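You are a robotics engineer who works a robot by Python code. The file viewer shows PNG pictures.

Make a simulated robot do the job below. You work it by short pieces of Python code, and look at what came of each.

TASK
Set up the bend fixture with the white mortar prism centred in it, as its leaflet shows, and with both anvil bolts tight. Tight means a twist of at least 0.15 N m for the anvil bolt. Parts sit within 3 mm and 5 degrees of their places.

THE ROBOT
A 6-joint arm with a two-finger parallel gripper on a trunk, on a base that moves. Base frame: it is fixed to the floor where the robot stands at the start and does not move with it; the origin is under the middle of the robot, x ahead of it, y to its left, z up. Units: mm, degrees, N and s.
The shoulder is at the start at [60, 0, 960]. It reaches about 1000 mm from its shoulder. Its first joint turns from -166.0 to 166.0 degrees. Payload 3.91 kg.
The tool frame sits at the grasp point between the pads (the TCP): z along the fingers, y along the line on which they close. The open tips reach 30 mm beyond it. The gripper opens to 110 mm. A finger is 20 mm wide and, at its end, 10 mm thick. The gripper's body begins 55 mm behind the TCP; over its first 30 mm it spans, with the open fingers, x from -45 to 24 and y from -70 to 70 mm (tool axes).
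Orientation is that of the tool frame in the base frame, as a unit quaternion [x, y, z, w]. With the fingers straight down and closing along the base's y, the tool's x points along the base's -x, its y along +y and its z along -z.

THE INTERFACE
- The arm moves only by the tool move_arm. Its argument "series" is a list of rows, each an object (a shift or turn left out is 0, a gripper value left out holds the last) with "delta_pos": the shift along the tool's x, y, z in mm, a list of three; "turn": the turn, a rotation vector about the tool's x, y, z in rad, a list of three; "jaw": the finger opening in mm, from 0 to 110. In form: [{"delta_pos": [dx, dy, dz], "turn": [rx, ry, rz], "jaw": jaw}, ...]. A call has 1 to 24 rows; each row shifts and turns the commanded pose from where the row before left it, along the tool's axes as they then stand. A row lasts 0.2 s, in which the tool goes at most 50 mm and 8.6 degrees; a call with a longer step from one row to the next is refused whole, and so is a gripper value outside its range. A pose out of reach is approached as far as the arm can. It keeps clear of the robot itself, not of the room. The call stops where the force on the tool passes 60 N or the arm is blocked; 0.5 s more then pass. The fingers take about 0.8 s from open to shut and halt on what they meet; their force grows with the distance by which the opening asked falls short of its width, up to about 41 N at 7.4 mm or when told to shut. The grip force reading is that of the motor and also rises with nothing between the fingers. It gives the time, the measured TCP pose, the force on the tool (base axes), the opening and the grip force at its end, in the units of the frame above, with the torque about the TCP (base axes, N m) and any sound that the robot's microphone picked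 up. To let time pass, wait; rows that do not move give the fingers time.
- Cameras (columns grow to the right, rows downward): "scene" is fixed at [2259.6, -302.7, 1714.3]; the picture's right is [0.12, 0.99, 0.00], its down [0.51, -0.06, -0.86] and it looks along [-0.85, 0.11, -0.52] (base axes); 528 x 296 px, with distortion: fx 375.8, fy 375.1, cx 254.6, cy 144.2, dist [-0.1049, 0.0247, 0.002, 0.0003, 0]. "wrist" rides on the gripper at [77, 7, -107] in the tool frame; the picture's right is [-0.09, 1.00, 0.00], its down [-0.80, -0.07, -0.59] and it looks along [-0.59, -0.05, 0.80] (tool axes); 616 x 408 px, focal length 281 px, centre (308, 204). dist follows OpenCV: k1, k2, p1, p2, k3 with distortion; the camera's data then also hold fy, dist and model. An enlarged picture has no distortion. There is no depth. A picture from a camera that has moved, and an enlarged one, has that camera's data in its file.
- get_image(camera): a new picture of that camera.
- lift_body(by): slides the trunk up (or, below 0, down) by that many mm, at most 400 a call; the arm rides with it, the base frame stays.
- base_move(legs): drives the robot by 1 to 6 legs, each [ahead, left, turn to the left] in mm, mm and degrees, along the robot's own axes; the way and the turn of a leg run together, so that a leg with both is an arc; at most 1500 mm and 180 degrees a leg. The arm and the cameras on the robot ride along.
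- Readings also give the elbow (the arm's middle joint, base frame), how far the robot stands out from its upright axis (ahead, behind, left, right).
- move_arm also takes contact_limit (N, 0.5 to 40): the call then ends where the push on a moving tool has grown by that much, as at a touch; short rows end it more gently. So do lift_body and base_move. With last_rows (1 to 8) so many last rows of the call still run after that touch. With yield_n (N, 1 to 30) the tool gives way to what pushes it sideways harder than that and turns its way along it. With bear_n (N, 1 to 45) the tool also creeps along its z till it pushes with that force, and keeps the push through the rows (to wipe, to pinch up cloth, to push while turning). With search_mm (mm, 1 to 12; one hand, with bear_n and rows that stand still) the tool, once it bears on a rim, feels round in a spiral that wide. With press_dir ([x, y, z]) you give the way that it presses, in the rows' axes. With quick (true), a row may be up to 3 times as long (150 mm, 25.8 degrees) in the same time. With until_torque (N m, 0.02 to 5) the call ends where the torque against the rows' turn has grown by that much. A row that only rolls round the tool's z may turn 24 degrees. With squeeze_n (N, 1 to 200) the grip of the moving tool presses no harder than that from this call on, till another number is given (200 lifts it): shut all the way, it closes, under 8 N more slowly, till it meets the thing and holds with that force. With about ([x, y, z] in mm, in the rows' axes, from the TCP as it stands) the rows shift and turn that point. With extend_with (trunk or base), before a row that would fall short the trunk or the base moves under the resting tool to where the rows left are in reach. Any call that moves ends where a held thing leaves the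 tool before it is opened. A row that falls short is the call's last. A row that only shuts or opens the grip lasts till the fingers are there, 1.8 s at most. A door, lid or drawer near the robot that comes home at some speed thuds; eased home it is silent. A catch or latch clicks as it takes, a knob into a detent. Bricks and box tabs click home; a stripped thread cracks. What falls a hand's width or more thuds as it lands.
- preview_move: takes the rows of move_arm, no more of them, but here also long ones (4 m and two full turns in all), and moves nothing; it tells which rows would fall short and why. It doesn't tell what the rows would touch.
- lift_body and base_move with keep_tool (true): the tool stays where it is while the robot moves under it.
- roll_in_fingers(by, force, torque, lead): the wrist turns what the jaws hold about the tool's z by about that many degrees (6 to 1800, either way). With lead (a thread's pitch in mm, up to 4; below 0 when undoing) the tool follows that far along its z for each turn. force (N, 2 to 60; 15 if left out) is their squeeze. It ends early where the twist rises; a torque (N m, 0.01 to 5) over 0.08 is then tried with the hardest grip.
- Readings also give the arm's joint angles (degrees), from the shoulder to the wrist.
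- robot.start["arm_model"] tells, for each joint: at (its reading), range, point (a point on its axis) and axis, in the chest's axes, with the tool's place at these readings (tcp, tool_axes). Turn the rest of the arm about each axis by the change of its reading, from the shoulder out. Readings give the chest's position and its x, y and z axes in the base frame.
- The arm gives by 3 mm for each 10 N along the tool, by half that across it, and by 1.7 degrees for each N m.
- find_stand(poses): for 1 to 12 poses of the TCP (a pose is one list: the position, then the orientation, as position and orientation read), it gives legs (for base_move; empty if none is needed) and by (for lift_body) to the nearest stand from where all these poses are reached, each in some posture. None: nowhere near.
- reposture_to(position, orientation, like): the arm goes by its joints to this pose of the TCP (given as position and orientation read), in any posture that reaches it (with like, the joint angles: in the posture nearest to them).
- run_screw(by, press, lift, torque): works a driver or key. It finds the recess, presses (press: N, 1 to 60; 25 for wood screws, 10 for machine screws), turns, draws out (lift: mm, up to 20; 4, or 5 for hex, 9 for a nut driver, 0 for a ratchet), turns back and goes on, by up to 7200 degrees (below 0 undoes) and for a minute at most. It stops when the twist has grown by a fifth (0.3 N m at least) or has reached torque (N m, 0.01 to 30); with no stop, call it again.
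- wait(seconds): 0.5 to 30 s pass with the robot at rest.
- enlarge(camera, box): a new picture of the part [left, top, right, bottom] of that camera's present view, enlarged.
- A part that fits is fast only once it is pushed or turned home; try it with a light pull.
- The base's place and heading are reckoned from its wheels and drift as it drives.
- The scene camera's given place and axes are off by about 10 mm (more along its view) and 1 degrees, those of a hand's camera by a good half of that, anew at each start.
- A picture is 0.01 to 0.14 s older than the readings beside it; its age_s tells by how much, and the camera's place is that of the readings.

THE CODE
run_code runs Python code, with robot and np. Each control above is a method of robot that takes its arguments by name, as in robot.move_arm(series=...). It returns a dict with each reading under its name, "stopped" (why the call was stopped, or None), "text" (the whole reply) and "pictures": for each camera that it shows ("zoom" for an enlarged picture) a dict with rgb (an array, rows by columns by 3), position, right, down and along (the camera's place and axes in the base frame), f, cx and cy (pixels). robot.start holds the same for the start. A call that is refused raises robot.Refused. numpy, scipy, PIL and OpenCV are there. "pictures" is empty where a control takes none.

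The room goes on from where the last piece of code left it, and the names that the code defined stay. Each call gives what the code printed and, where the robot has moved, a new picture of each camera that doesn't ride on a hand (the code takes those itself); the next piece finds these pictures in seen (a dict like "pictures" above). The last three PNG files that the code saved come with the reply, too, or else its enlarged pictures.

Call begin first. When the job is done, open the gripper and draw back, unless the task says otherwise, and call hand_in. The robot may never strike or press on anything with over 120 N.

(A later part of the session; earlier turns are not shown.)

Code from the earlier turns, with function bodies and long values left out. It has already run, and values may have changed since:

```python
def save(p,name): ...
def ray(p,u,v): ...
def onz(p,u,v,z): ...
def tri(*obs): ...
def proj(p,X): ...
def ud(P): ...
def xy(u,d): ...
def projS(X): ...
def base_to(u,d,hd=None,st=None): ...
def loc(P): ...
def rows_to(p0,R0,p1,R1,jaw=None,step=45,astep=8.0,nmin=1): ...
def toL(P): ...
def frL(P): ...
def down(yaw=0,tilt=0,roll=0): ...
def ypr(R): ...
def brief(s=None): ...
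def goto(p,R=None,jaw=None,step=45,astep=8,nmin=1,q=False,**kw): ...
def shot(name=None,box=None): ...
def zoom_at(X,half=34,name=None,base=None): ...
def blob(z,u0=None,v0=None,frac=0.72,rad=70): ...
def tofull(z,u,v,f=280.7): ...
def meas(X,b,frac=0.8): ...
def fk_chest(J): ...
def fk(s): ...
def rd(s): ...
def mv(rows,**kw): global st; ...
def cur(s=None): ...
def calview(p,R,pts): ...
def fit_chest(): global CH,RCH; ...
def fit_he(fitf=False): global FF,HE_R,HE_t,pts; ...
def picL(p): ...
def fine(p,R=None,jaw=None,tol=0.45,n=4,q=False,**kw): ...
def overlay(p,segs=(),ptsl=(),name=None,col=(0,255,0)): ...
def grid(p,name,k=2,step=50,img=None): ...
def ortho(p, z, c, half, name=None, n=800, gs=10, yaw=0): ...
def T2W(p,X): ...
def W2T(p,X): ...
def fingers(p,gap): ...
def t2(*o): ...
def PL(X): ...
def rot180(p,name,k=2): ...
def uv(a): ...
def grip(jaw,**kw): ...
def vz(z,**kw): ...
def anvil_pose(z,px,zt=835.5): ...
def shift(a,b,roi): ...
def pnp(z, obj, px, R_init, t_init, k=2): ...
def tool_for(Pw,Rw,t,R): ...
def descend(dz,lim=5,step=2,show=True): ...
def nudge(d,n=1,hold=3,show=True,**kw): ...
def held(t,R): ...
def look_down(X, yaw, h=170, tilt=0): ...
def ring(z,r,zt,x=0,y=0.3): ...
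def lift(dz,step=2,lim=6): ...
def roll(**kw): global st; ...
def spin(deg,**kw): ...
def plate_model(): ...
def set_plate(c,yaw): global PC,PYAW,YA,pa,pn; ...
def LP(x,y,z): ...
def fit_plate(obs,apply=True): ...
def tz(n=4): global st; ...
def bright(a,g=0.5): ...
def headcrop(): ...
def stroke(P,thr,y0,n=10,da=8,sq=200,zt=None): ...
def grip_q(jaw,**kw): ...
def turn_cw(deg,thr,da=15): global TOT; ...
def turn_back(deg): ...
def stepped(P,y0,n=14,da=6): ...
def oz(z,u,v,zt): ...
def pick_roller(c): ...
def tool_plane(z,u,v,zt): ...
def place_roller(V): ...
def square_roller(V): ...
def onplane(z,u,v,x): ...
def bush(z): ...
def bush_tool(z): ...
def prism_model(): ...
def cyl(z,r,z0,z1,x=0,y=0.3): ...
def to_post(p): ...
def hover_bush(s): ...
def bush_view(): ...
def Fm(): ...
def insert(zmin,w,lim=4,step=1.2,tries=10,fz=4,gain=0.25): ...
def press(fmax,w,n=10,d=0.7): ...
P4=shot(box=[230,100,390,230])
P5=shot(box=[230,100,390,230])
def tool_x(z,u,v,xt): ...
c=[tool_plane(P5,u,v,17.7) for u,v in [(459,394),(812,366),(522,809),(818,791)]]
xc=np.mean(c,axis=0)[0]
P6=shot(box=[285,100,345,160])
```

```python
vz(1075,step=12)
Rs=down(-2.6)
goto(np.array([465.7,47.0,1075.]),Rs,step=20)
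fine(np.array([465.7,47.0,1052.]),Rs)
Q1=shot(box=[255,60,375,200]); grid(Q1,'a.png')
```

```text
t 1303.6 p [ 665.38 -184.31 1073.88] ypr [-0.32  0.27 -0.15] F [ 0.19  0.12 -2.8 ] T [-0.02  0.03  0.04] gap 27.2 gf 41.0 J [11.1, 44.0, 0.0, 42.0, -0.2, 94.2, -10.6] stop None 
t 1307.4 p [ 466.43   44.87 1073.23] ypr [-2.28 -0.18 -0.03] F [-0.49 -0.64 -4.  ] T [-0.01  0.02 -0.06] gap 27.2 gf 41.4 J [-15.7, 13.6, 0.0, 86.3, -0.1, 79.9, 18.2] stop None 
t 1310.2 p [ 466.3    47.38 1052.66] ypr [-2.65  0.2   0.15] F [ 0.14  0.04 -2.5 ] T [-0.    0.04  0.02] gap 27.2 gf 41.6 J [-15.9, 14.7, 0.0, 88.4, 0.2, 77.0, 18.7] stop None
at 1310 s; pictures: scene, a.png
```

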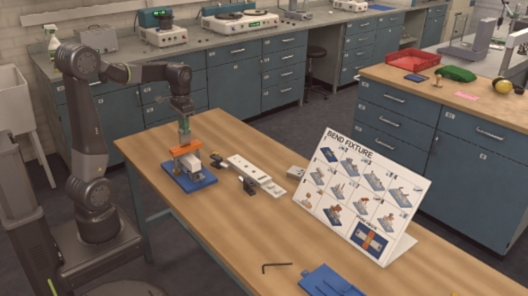

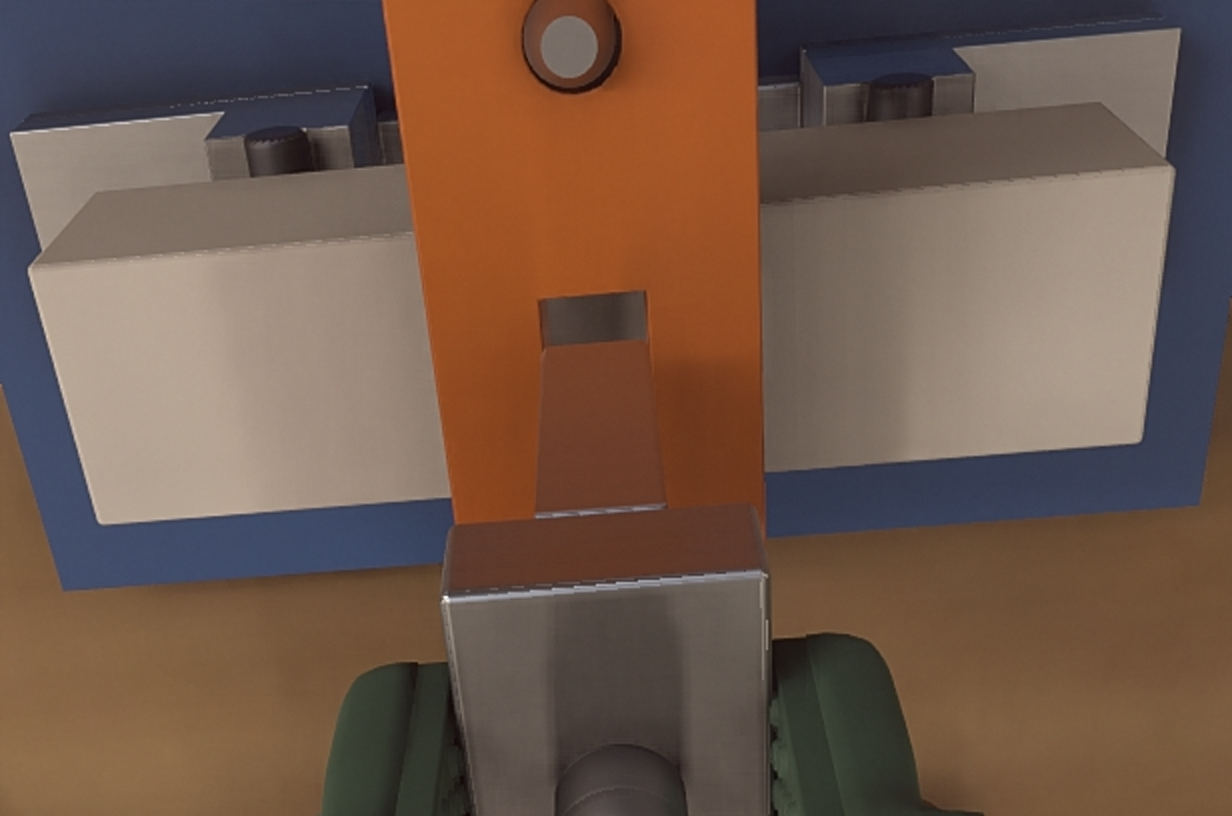

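```python
zt=cur()[0][2]-962.3
a=tool_plane(Q1,538,299,zt); b=tool_plane(Q1,647,290,zt); print(a,b,(a+b)/2)
for u,v in [(535,517),(666,508),(542,356),(650,348),(546,348),(644,341)]: print(tool_x(Q1,u,v,22.48))
print([np.round(tool_plane(Q1,u,v,17.7),2) for u,v in [(442,600),(769,572)]])
print('bar edges',[np.round(tool_plane(Q1,u,v,zt),2) for u,v in [(384,0),(454,520),(756,0),(764,470)]])
```

```text
[22.44 -6.59 90.36] [22.44  6.34 90.36] [22.44 -0.13 90.36]
[22.48 -5.53 30.71]
[22.48  6.14 30.53]
[22.48 -5.72 71.06]
[22.48  6.05 70.86]
[22.48 -5.33 73.45]
[22.48  5.47 73.17]
[array([ 21.73, -13.07,  17.7 ]), array([22.12, 14.08, 17.7 ])]
bar edges [array([ 55.58, -19.93,  90.36]), array([ -5.  , -20.13,  90.36]), array([52.31, 19.71, 90.36]), array([-1.37, 19.77, 90.36])]
at 1310 s; pictures: none, as the robot has not moved
```

```python
nudge(np.array([0.4,-0.3,0.]))
descend(14,lim=3,step=1.2)
Q2=shot(box=[275,90,355,170]); grid(Q2,'a.png')
```

```text
t 1311.1 p [ 465.73   47.22 1052.07] ypr [-2.65  0.29  0.12] F [ 0.15  0.03 -3.53] T [-0.    0.01  0.  ] gap 27.2 gf 41.0 J [-15.9, 14.7, 0.0, 88.5, 0.2, 77.0, 18.7] stop None 
t 1314.0 p [ 467.01   47.59 1038.73] ypr [-2.65  0.38  0.09] F [-0.43  0.25 -1.9 ] T [0.01 0.05 0.04] gap 27.2 gf 41.1 J [-15.9, 15.6, 0.0, 89.7, 0.2, 75.0, 18.7] stop None
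at 1314 s; pictures: scene, a.png
```

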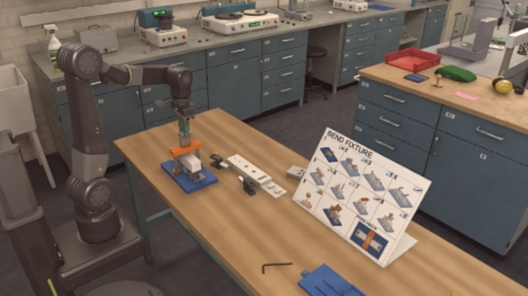

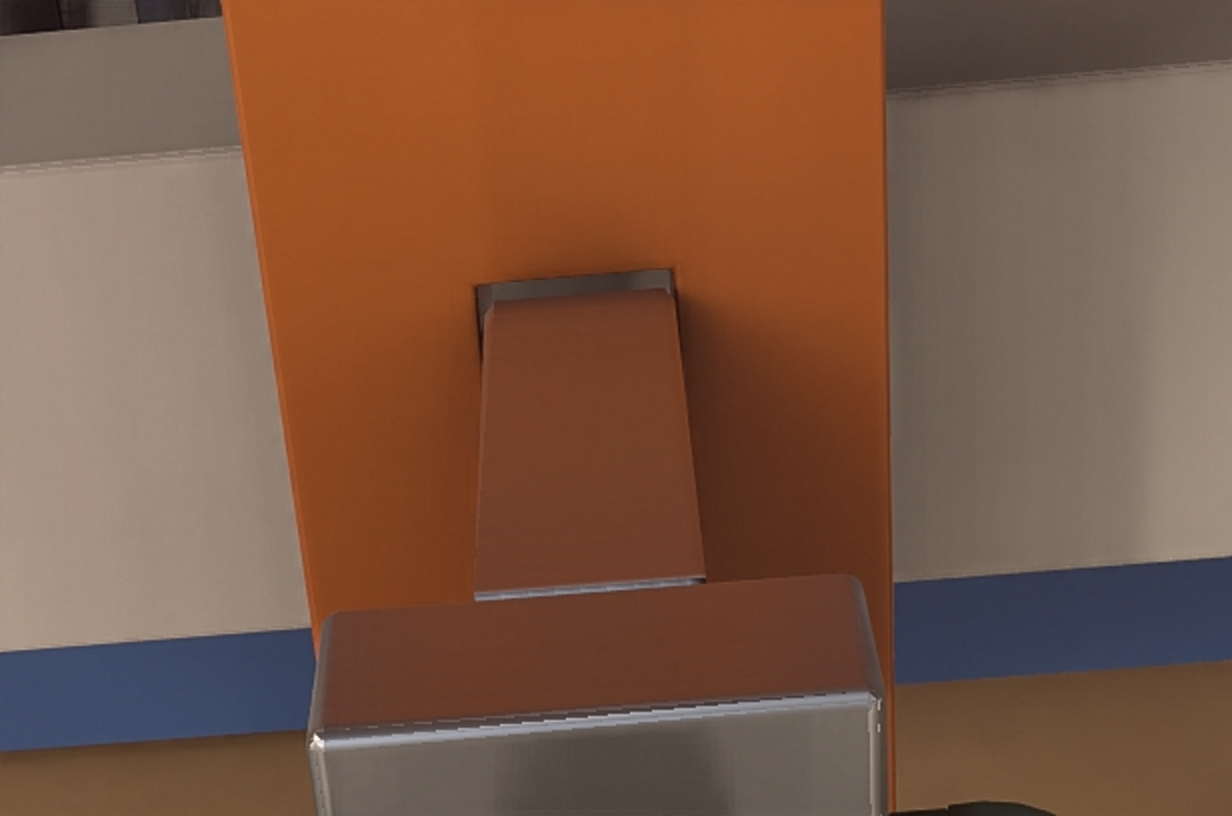

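```python
zt=cur()[0][2]-962.3
a=tool_plane(Q2,473,285,zt); b=tool_plane(Q2,675,267,zt); print(a,b,(a+b)/2)
nudge(np.array([-0.3,-0.4,0.]))
descend(8,lim=3,step=1.0)
Q3=shot(box=[275,90,355,170]); grid(Q3,'a.png')
```

```text
[22.66 -6.65 76.43] [22.76  6.24 76.43] [22.71 -0.2  76.43]
t 1314.9 p [ 466.25   47.   1038.74] ypr [-2.58  0.41  0.18] F [-0.55  0.02 -2.34] T [0.01 0.05 0.  ] gap 27.2 gf 40.6 J [-15.8, 15.5, 0.0, 89.8, 0.3, 75.0, 18.5] stop None 
t 1317.0 p [ 466.22   46.26 1031.42] ypr [-2.58  0.22  0.24] F [ 0.41  0.11 -2.1 ] T [0.07 0.04 0.  ] gap 27.2 gf 41.3 J [-15.7, 15.8, 0.0, 90.7, 0.3, 73.6, 18.4] stop None
at 1317 s; pictures: scene, a.png
```

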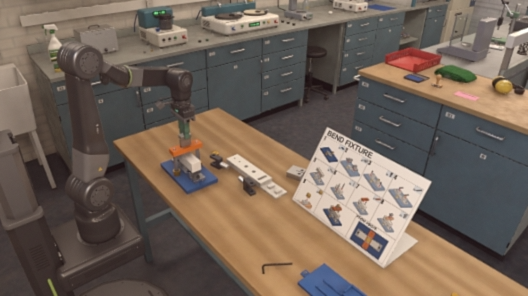

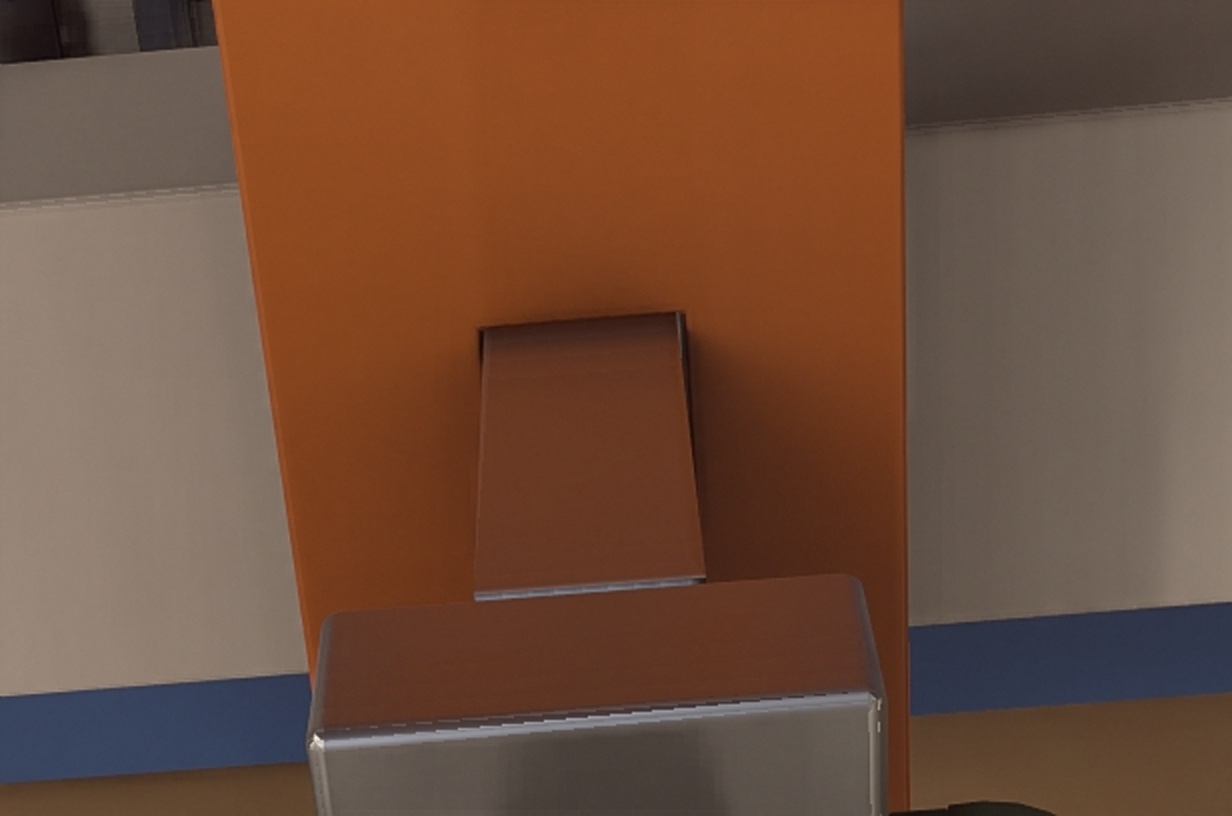

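```python
insert(995.0,3.2,lim=3.5,step=1.2,tries=6)
brief()
Q4=shot(box=[255,70,375,220]); grid(Q4,'a.png')
```

```text
0 [ 466.23   46.62 1002.4 ] [-0.96  0.33 -2.38] [0.   0.07 0.02] 
   gave way [-0.24  0.08  0.  ] [-0.81 -0.51 -1.86]
STOPPED: stopped in row 3: the force on the tool changed by as much as was asked; the commanded pose now lies on the row's line, as far along as the tool got
1 [ 465.73   46.83 1002.44] [-0.43  0.37 -1.13] [0.04 0.01 0.02] touch
STOPPED: stopped in row 4: the force on the tool changed by as much as was asked; the commanded pose now lies on the row's line, as far along as the tool got
2 [ 465.82   47.61 1002.65] [ 0.15 -0.59 -1.55] [-0.08 -0.04  0.02] touch
STOPPED: stopped in row 3: the force on the tool changed by as much as was asked; the commanded pose now lies on the row's line, as far along as the tool got
3 [ 466.4    48.12 1002.4 ] [-0.7  -0.68 -1.59] [-0.04  0.03 -0.05] touch
STOPPED: stopped in row 3: the force on the tool changed by as much as was asked; the commanded pose now lies on the row's line, as far along as the tool got
4 [ 465.98   47.63 1002.44] [ 0.19  0.55 -1.61] [ 0.03 -0.03  0.04] touch
STOPPED: stopped in row 3: the force on the tool changed by as much as was asked; the commanded pose now lies on the row's line, as far along as the tool got
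5 [ 465.22   46.33 1001.99] [ 0.3   0.46 -1.69] [ 0.03 -0.06  0.  ] touch
t 1332.8 p [ 465.22   46.33 1001.99] ypr [-2.67  0.38  0.08] F [ 0.3   0.46 -1.69] T [ 0.03 -0.06  0.  ] gap 27.2 gf 40.7 J [-15.8, 17.6, 0.0, 93.7, 0.2, 69.0, 18.6] stop None
at 1333 s; pictures: scene, a.png
```

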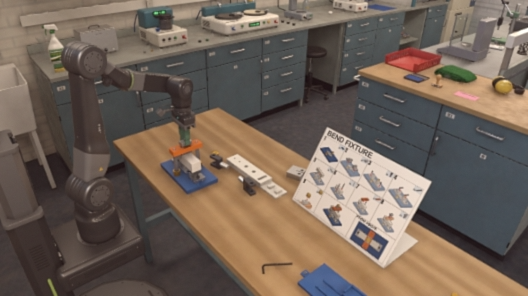

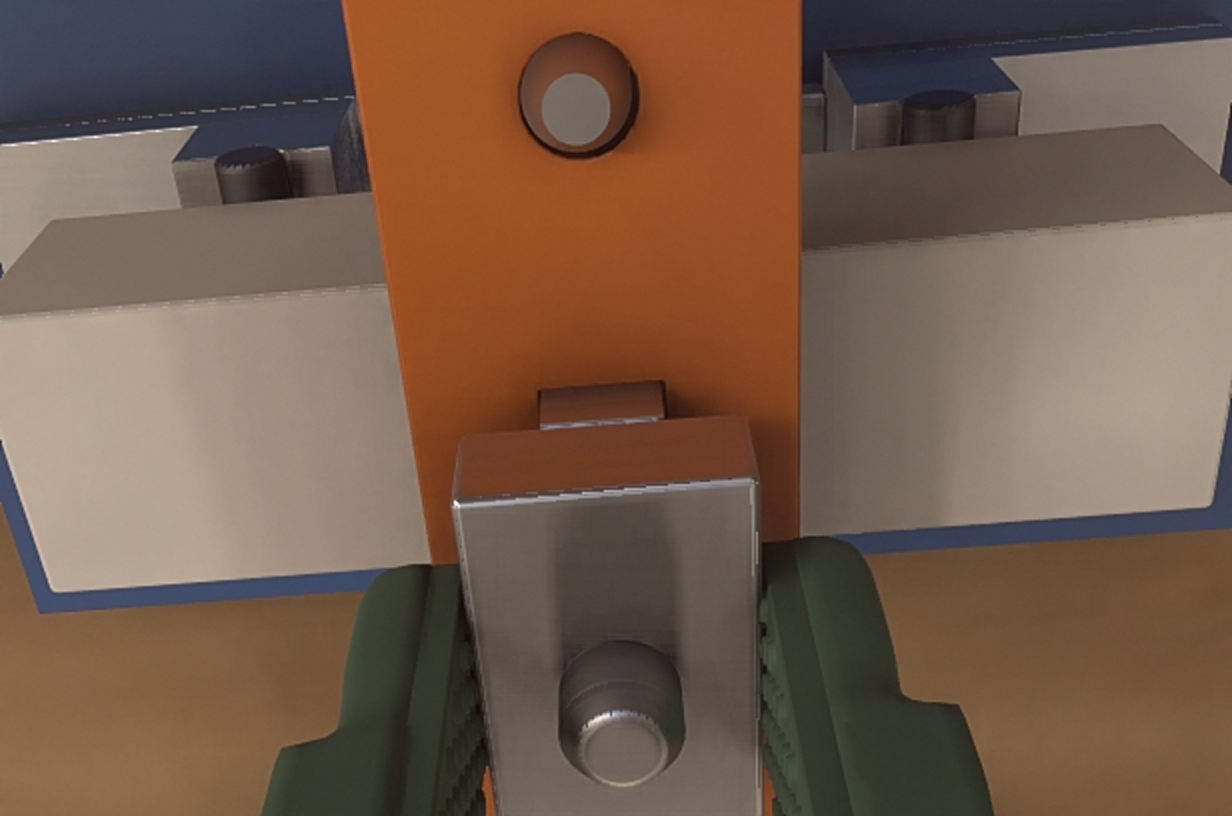

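```python
d=press(3.5,3.2,n=4,d=0.5); print(d)
grip(48)
Q5=shot(box=[255,70,375,220]); grid(Q5,'a.png')
lift(30,step=5,lim=5)
goto(np.array([520,47.,1060.]),down(-2.4),step=15)
st=robot.wait(seconds=0.5); brief()
Q6=zoom_at(np.array([465.5,47,985.]),half=70); grid(Q6,'b.png')
```

```text
[ 465.22   46.33 1001.99] [-0.17  0.21 -1.86] []
[ 465.22   46.33 1001.99] [ 0.18  0.16 -1.69] []
[ 465.56   46.43 1001.99] [ 0.11  0.38 -1.69] []
[ 465.82   47.61 1002.65] [-0.99 -0.6   0.85] []
2.0
t 1338.3 p [ 466.14   47.32 1002.4 ] ypr [-2.67  0.38  0.08] F [-0.04  0.2  -0.04] T [ 0.03 -0.02  0.  ] gap 47.4 gf 0.1 J [-15.9, 17.7, 0.0, 93.5, 0.2, 69.1, 18.7] stop None 
t 1340.0 p [ 465.86   45.8  1030.25] ypr [-2.66  0.38  0.09] F [-0.2  -0.35 -0.3 ] T [ 0.    0.02 -0.01] gap 47.4 gf 0.1 J [-15.7, 15.9, 0.0, 90.8, 0.2, 73.6, 18.5] stop None 
t 1341.4 p [ 519.69   45.19 1060.4 ] ypr [-2.62 -0.22  0.18] F [0.17 0.48 0.3 ] T [-0.02 -0.03  0.05] gap 47.4 gf 0.0 J [-13.8, 20.9, 0.0, 79.4, 0.1, 79.4, 16.6] stop None 
t 1341.9 p [ 519.49   45.15 1059.8 ] ypr [-2.72 -0.22  0.18] F [-0.22 -0.16 -0.18] T [-0.02  0.   -0.01] gap 47.4 gf 0.1 J [-13.8, 20.9, 0.0, 79.5, 0.1, 79.3, 16.7] stop None
at 1342 s; pictures: scene, a.png, b.png
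```

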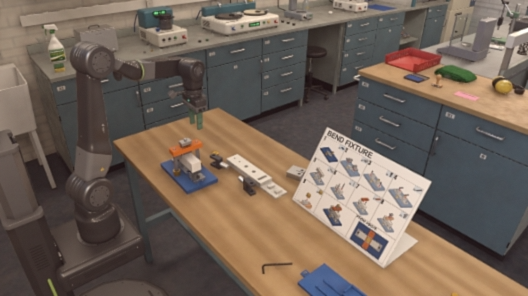

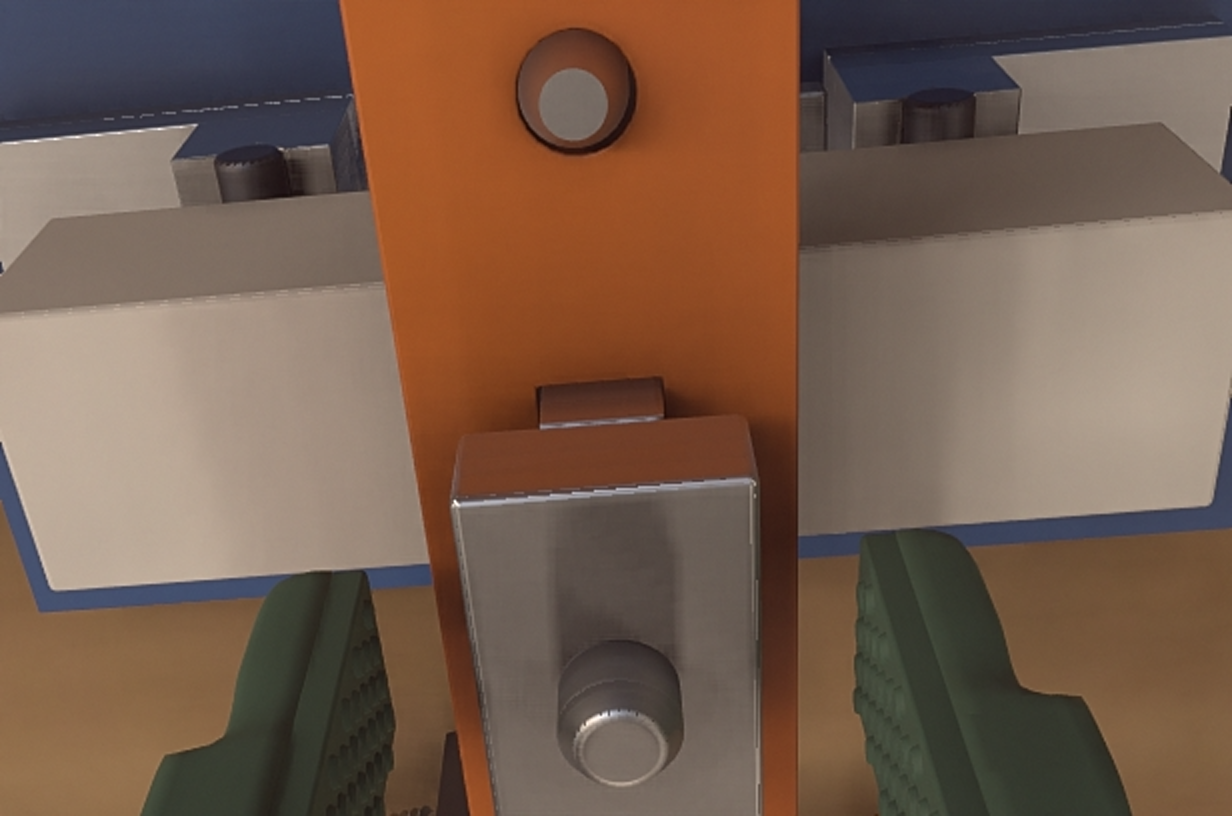

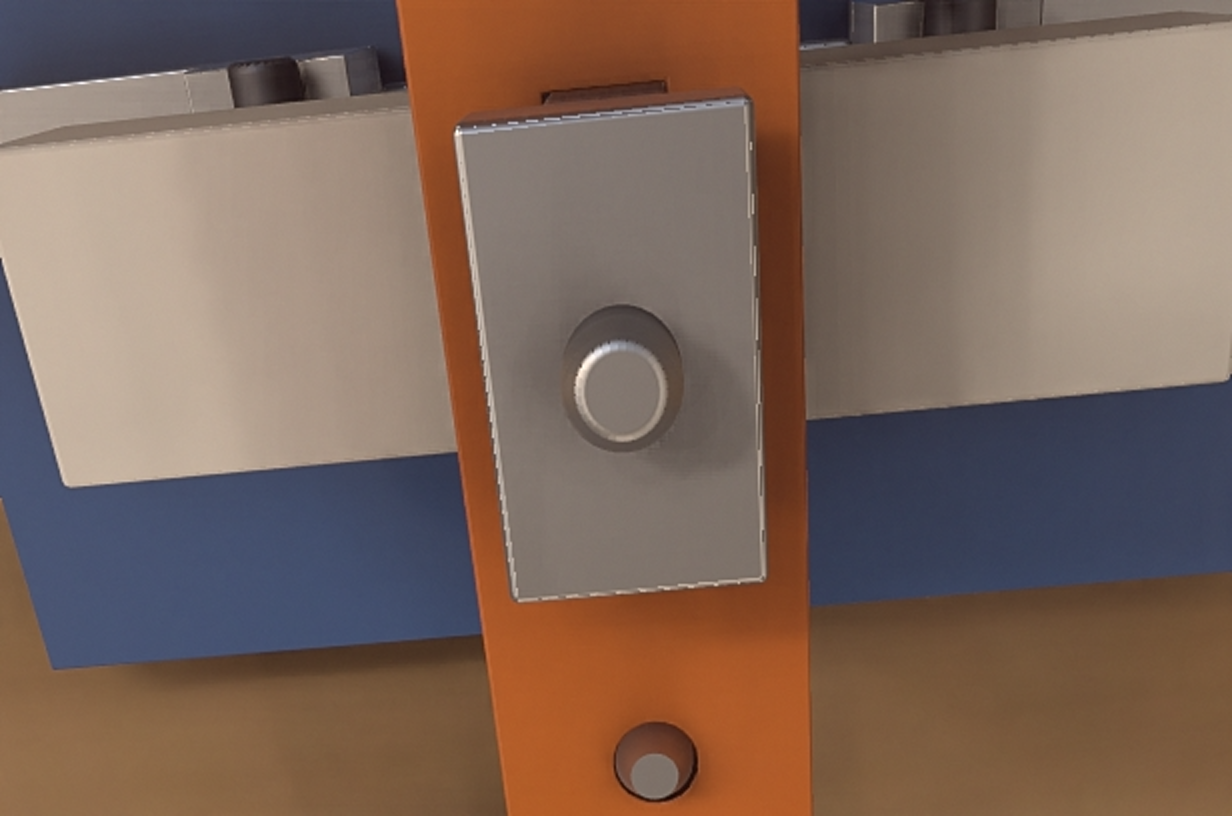

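```python
r=t2((Q5,624,750),(Q6,621,393)); print(r); PIN=r[0]
print(oz(Q5,624,750,994.6),oz(Q6,621,393,994.6))
for a,b in [((453,504),(455,128)),((758,479),(750,97))]: print(t2((Q5,*a),(Q6,*b)))
goto(np.array([680,101,1060.]),down(-2.4),step=25,jaw=60)
goto(np.array([680,101,925.]),down(-2.4),step=25)
st=robot.wait(seconds=0.5); brief()
C1=zoom_at(np.array([635.7,101,832.]),half=45); grid(C1,'a.png')
goto(np.array([615,101,915.]),down(-2.4),step=15)
st=robot.wait(seconds=0.5); brief()
C2=zoom_at(np.array([635.7,101,832.]),half=45); grid(C2,'b.png')
```

```text
(array([465.36,  47.64, 994.63]), [0.3, 0.3])
[465.39  47.94 994.6 ] [465.35  47.35 994.6 ]
(array([443.16,  35.2 , 985.54]), [0.19, 0.19])
(array([444.3 ,  62.14, 985.31]), [0.21, 0.21])
t 1343.9 p [ 680.23  105.   1062.08] ypr [-2.1  -0.06  0.03] F [-0.24 -0.21  0.2 ] T [0.01 0.01 0.  ] gap 59.5 gf 0.0 J [-15.6, 43.5, 0.0, 44.7, 0.0, 91.7, 17.9] stop None 
t 1345.5 p [677.73 100.97 922.57] ypr [-2.1  -0.06  0.03] F [-0.48  0.17  0.4 ] T [-0.02  0.02  0.02] gap 59.5 gf 0.1 J [-15.3, 48.5, 0.0, 58.7, 0.0, 72.7, 17.6] stop None 
t 1346.0 p [677.79 100.99 923.65] ypr [-2.1  -0.15  0.06] F [ 0.02 -0.04  0.  ] T [-0.05 -0.01  0.  ] gap 59.5 gf 0.1 J [-15.3, 48.4, 0.0, 58.7, 0.0, 72.7, 17.6] stop None 
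t 1347.4 p [616.8  102.98 915.25] ypr [-2.54  0.1  -0.41] F [-0.05 -0.09 -1.  ] T [-0.01 -0.02 -0.03] gap 59.5 gf 0.0 J [-17.3, 42.0, 0.0, 72.1, -0.4, 66.1, 20.2] stop None 
t 1347.9 p [617.42 102.5  914.7 ] ypr [-2.68  0.13 -0.33] F [ 0.11 -0.01  0.37] T [-0.   -0.02  0.01] gap 59.5 gf 0.0 J [-17.2, 42.1, 0.0, 72.0, -0.3, 66.1, 20.2] stop None
at 1348 s; pictures: scene, a.png, b.png
```

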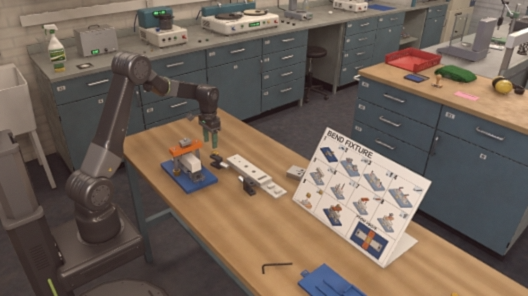

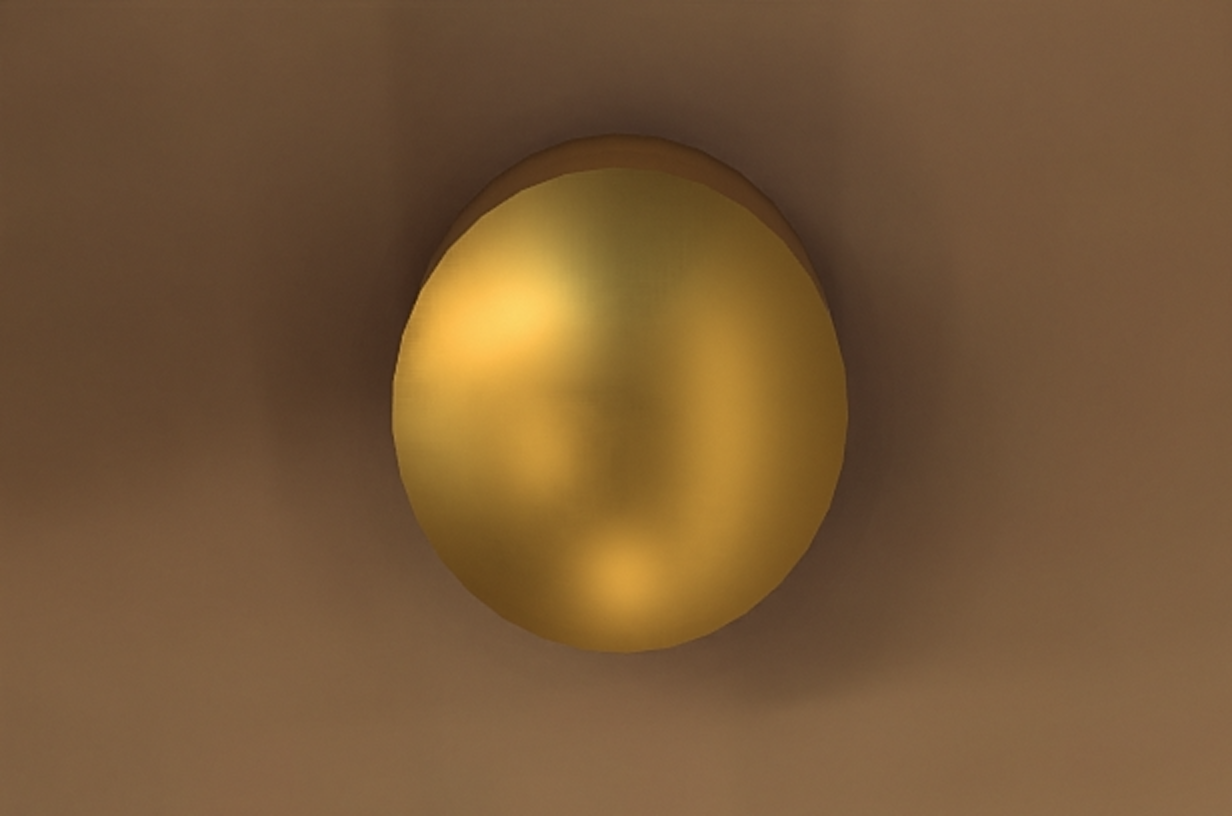

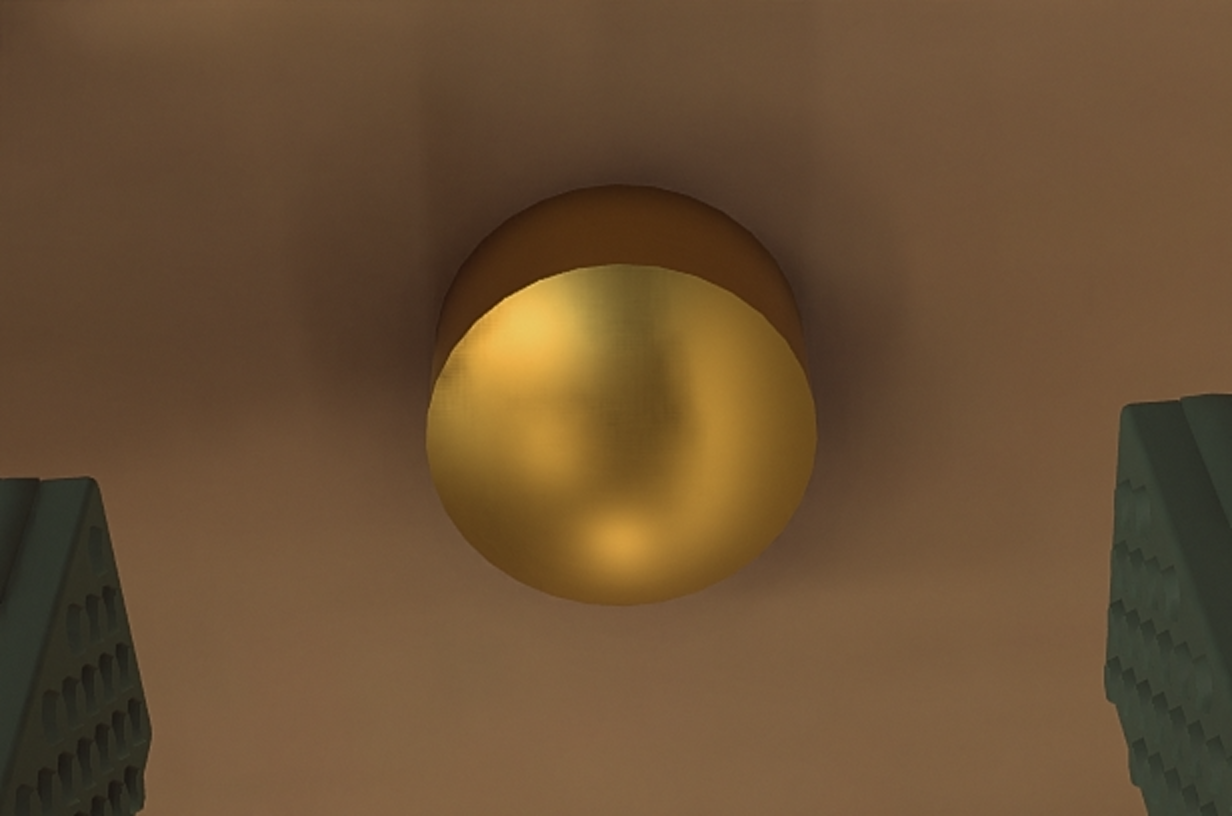

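```python
def fitc(P):
    P=np.array(P)[:,:2]; A=np.c_[2*P,np.ones(len(P))]; s=np.linalg.lstsq(A,(P**2).sum(1),rcond=None)[0]
    return s[:2],np.sqrt(s[2]+s[0]**2+s[1]**2)
r1=[(393,410),(848,412),(620,168),(622,653),(480,217),(780,584)]; r2=[(427,436),(817,436),(621,264),(622,605),(478,319),(780,534)]
for z in (832,834,836,838,840):
    print(z,fitc([oz(C1,u,v,z) for u,v in r1]),fitc([oz(C2,u,v,z) for u,v in r2]))
for z in (820,822,824): print(z,oz(C1,620,133,z),oz(C2,621,184,z))
```

```text
832 (array([637.01, 101.3 ]), np.float64(16.42076087564815)) (array([638.93, 101.43]), np.float64(16.366370949825843))
834 (array([636.55, 101.37]), np.float64(16.252429547116748)) (array([637.79, 101.53]), np.float64(16.190908104698728))
836 (array([636.09, 101.43]), np.float64(16.084098218551667)) (array([636.65, 101.63]), np.float64(16.01544525956447))
838 (array([635.63, 101.5 ]), np.float64(15.91576689001383)) (array([635.51, 101.73]), np.float64(15.839982414432697))
840 (array([635.17, 101.57]), np.float64(15.747435561476106)) (array([634.37, 101.84]), np.float64(15.6645195693172))
820 [620.25 103.27 820.  ] [621.25 103.54 820.  ]
822 [619.98 103.31 822.  ] [620.35 103.61 822.  ]
824 [619.72 103.36 824.  ] [619.46 103.69 824.  ]
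at 1348 s; pictures: none, as the robot has not moved
```

```python
goto(np.array([645,101.6,930.]),down(-2.4),step=15,jaw=50)
Rc_=down(-90)
goto(np.array([640,101.6,930.]),Rc_,step=15,astep=8)
fine(np.array([635.4,101.6,880.]),Rc_)
descend(24,lim=5,step=3)
fine(np.array([635.4,101.6,855.3]),Rc_,n=3)
C3=shot(box=[240,120,380,230]); grid(C3,'a.png')
```

```text
t 1348.9 p [642.66 100.77 932.56] ypr [-2.6   0.04  0.  ] F [-0.17 -0.48 -0.8 ] T [0.01 0.   0.01] gap 50.5 gf 0.0 J [-16.2, 43.7, 0.0, 65.8, 0.0, 70.5, 19.0] stop None 
t 1351.4 p [642.38 101.05 928.83] ypr [-89.73   0.04  -0.26] F [ 0.81 -0.59 -0.2 ] T [0.01 0.   0.04] gap 50.5 gf 0.1 J [-16.2, 44.0, 0.0, 65.9, 0.1, 70.3, 106.1] stop None 
t 1354.2 p [635.02 101.7  879.76] ypr [-90.2    0.    -0.04] F [-1.06  0.16 -0.4 ] T [-0.03  0.02 -0.01] gap 50.5 gf 0.0 J [-16.5, 46.5, 0.0, 70.3, 0.0, 63.2, 106.9] stop None 
t 1356.4 p [633.42 102.27 856.53] ypr [-90.2   -0.03  -0.13] F [-0.42  0.48  0.8 ] T [-0.01 -0.02  0.02] gap 50.5 gf 0.0 J [-16.6, 48.2, 0.0, 71.5, 0.0, 60.4, 107.0] stop None 
t 1357.9 p [635.41 101.82 854.51] ypr [-90.3   -0.06  -0.23] F [-0.36 -0.02 -0.2 ] T [ 0.05  0.01 -0.02] gap 50.5 gf 0.1 J [-16.5, 48.6, 0.0, 71.1, 0.0, 60.5, 107.0] stop None
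at 1358 s; pictures: scene, a.png
```

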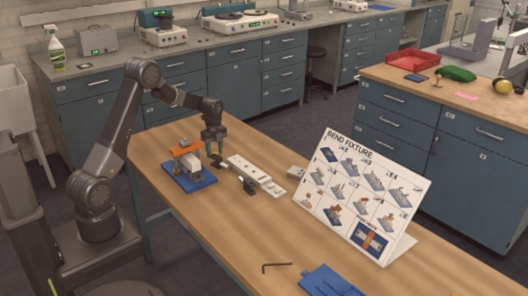

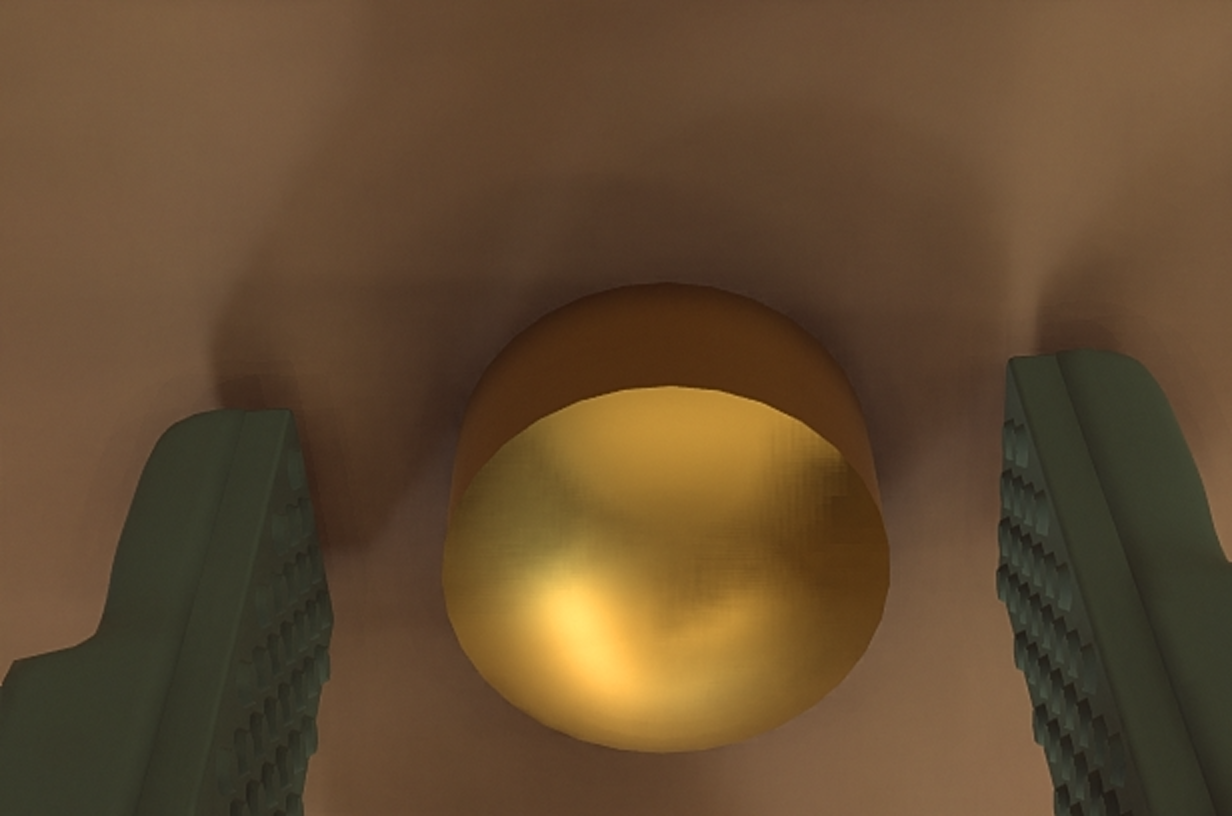

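```python
r3=[(443,570),(889,560),(668,386),(667,752),(520,430),(820,435)]
for zt in (15.8,16.8,17.8): print(zt,fitc([tool_plane(C3,u,v,zt) for u,v in r3]))
print(tool_plane(C3,667,282,32))
grip(0,squeeze_n=25)
st=robot.wait(seconds=1); brief()
lift(12,step=2,lim=8)
st=robot.wait(seconds=0.5); brief()
C4=shot(box=[240,120,380,230]); grid(C4,'a.png')
```

```text
15.8 (array([0.91, 0.84]), np.float64(15.66948923656374))
16.8 (array([0.21, 0.82]), np.float64(15.800640338491949))
17.8 (array([-0.5 ,  0.79]), np.float64(15.931791440420167))
[15.78  2.28 32.  ]
t 1359.7 p [634.93 102.   854.42] ypr [-90.25  -0.    -0.35] F [ 0.18  0.1  -0.08] T [-0.02 -0.02  0.  ] gap 31.2 gf 24.0 J [-16.5, 48.6, 0.0, 71.1, 0.1, 60.6, 106.9] stop None 
t 1360.7 p [634.78 102.29 854.32] ypr [-90.3    0.08  -0.38] F [-0.14  0.13  0.01] T [ 0.02  0.01 -0.02] gap 31.2 gf 24.6 J [-16.5, 48.6, 0.0, 71.1, 0.2, 60.6, 106.9] stop None 
t 1362.2 p [636.02 102.33 867.54] ypr [-90.25   0.06  -0.16] F [-0.17  0.1  -1.9 ] T [-0.02 -0.03  0.03] gap 31.2 gf 23.7 J [-16.5, 47.6, 0.0, 70.5, 0.1, 62.0, 106.9] stop None 
t 1362.7 p [635.02 102.36 865.93] ypr [-90.29   0.08  -0.38] F [-0.04  0.13 -1.05] T [-0.02 -0.01  0.  ] gap 31.2 gf 24.7 J [-16.5, 47.7, 0.0, 70.6, 0.2, 62.0, 106.9] stop None
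at 1363 s; pictures: scene, a.png
```

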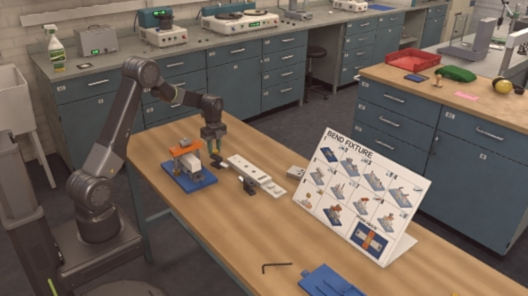

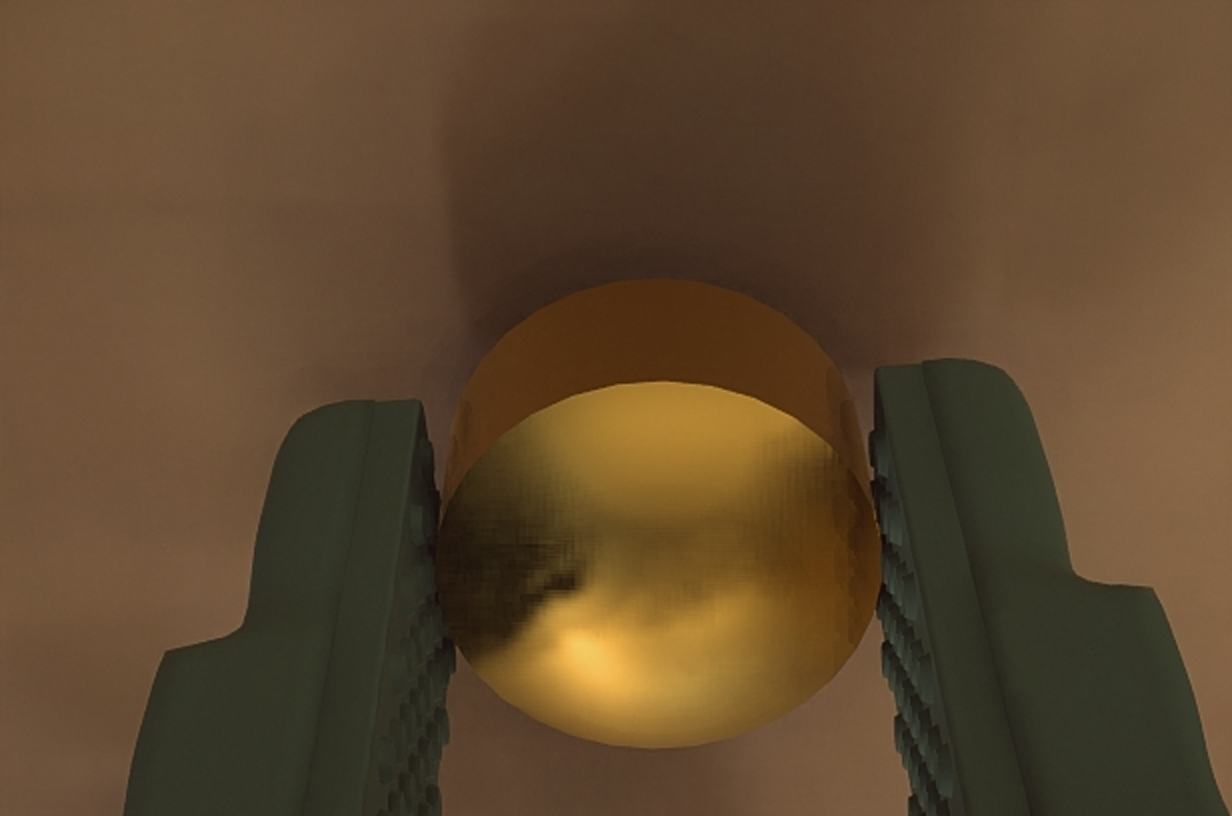

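```python
r4=[(437,565),(882,555),(661,381),(660,748),(510,428),(815,430)]
for zt in (16.3,17.3,18.3): print(zt,fitc([tool_plane(C4,u,v,zt) for u,v in r4]))
vz(1065,step=15)
Rk=down(-2.5)
goto(np.array([600,90,1065.]),Rk,step=15,astep=6)
goto(np.array([465.5,47.3,1065.]),Rk,step=20)
fine(np.array([465.5,47.3,1045.]),Rk)
C5=shot(box=[240,90,380,230]); grid(C5,'a.png')
```

```text
16.3 (array([0.99, 0.43]), np.float64(15.714138574328727))
17.3 (array([0.29, 0.4 ]), np.float64(15.845115257151758))
18.3 (array([-0.41,  0.37]), np.float64(15.976091939974777))
t 1365.9 p [ 635.1   100.98 1065.31] ypr [-90.3    0.04  -0.26] F [ 1.11  0.51 -1.2 ] T [-0.01  0.02  0.01] gap 31.2 gf 24.8 J [-16.4, 37.0, 0.0, 55.0, 0.1, 88.2, 106.9] stop None 
t 1369.4 p [ 599.32   90.54 1065.21] ypr [-2.29 -0.09 -0.06] F [ 0.04 -0.72 -1.3 ] T [ 0.02 -0.    0.03] gap 31.2 gf 24.3 J [-16.5, 31.8, 0.0, 63.2, -0.1, 84.9, 19.0] stop None 
t 1371.4 p [ 468.19   48.29 1062.23] ypr [-2.38 -0.09 -0.06] F [-0.11  0.41 -2.4 ] T [-0.   -0.02  0.01] gap 31.2 gf 23.7 J [-16.1, 14.4, 0.0, 87.2, -0.1, 78.3, 18.7] stop None 
t 1373.6 p [ 465.63   46.83 1045.81] ypr [-2.48 -0.18 -0.03] F [ 0.29 -0.29 -1.1 ] T [ 0.01 -0.02 -0.03] gap 31.2 gf 24.0 J [-16.0, 14.8, 0.0, 89.5, -0.1, 75.5, 18.7] stop None
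at 1374 s; pictures: scene, a.png
```

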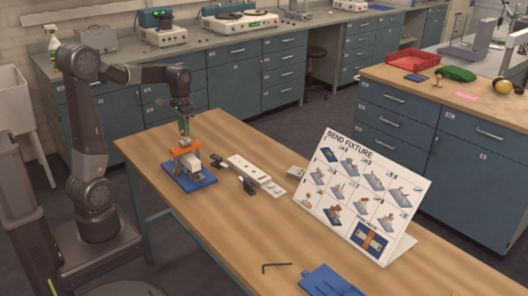

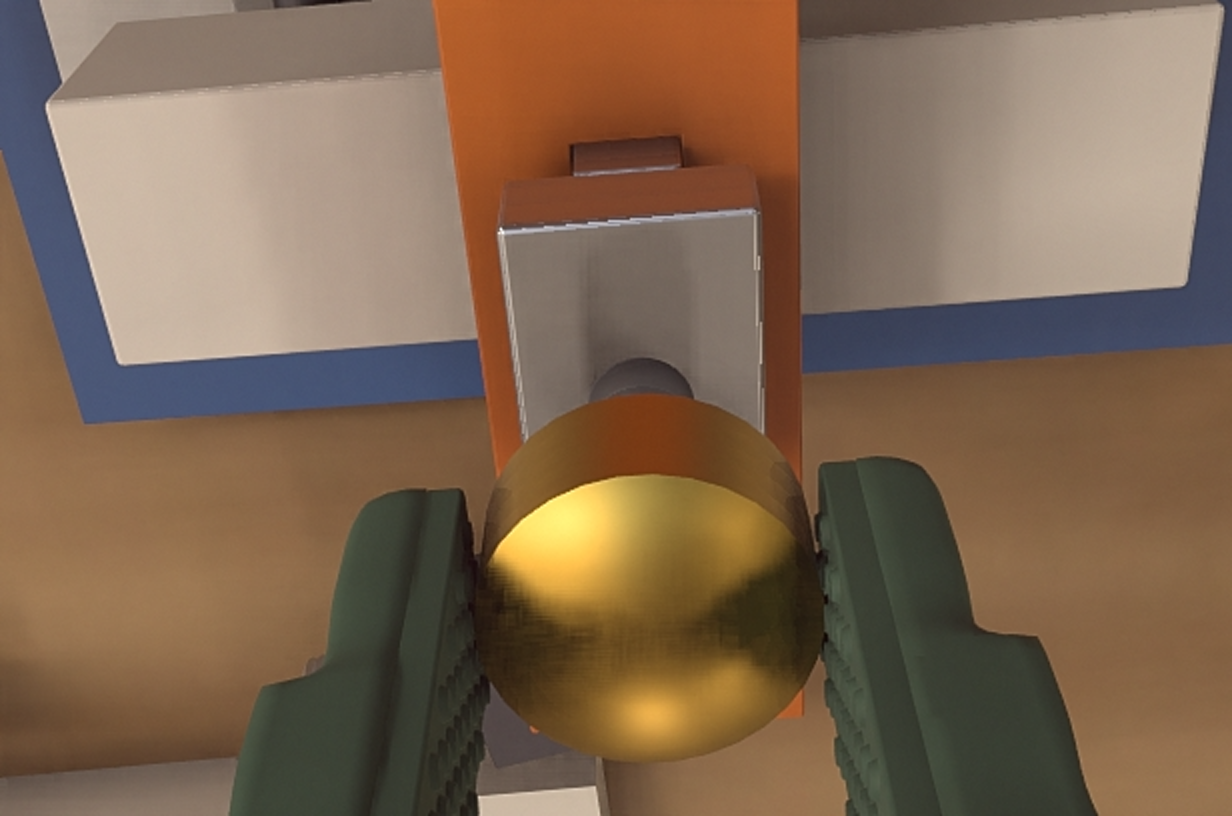

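```python
def headc(pic,a,b):
    zt=pic['tcp'][2]-985.0
    A=tool_plane(pic,*a,zt); B=tool_plane(pic,*b,zt); return np.round(A,2),np.round(B,2),np.round((A+B)/2-np.array([21.45,0,0]),2)
print(headc(C5,(498,232),(760,209)))
print(fitc([tool_plane(C5,u,v,17.3) for u,v in [(474,617),(825,610),(651,475),(652,762)]]))
descend(15.5,lim=3,step=2)
C6=shot(box=[260,110,360,210]); grid(C6,'a.png')
```

```text
(array([ 21.38, -13.31,  60.81]), array([21.63, 14.06, 60.81]), array([ 0.05,  0.37, 60.81]))
(array([0.25, 0.34]), np.float64(15.814689682513878))
t 1375.7 p [ 464.96   46.64 1030.36] ypr [-2.37 -0.09 -0.06] F [-0.75 -0.49 -1.9 ] T [-0.02  0.   -0.01] gap 31.2 gf 24.5 J [-16.0, 15.6, 0.0, 91.2, -0.1, 73.1, 18.6] stop None
at 1376 s; pictures: scene, a.png
```

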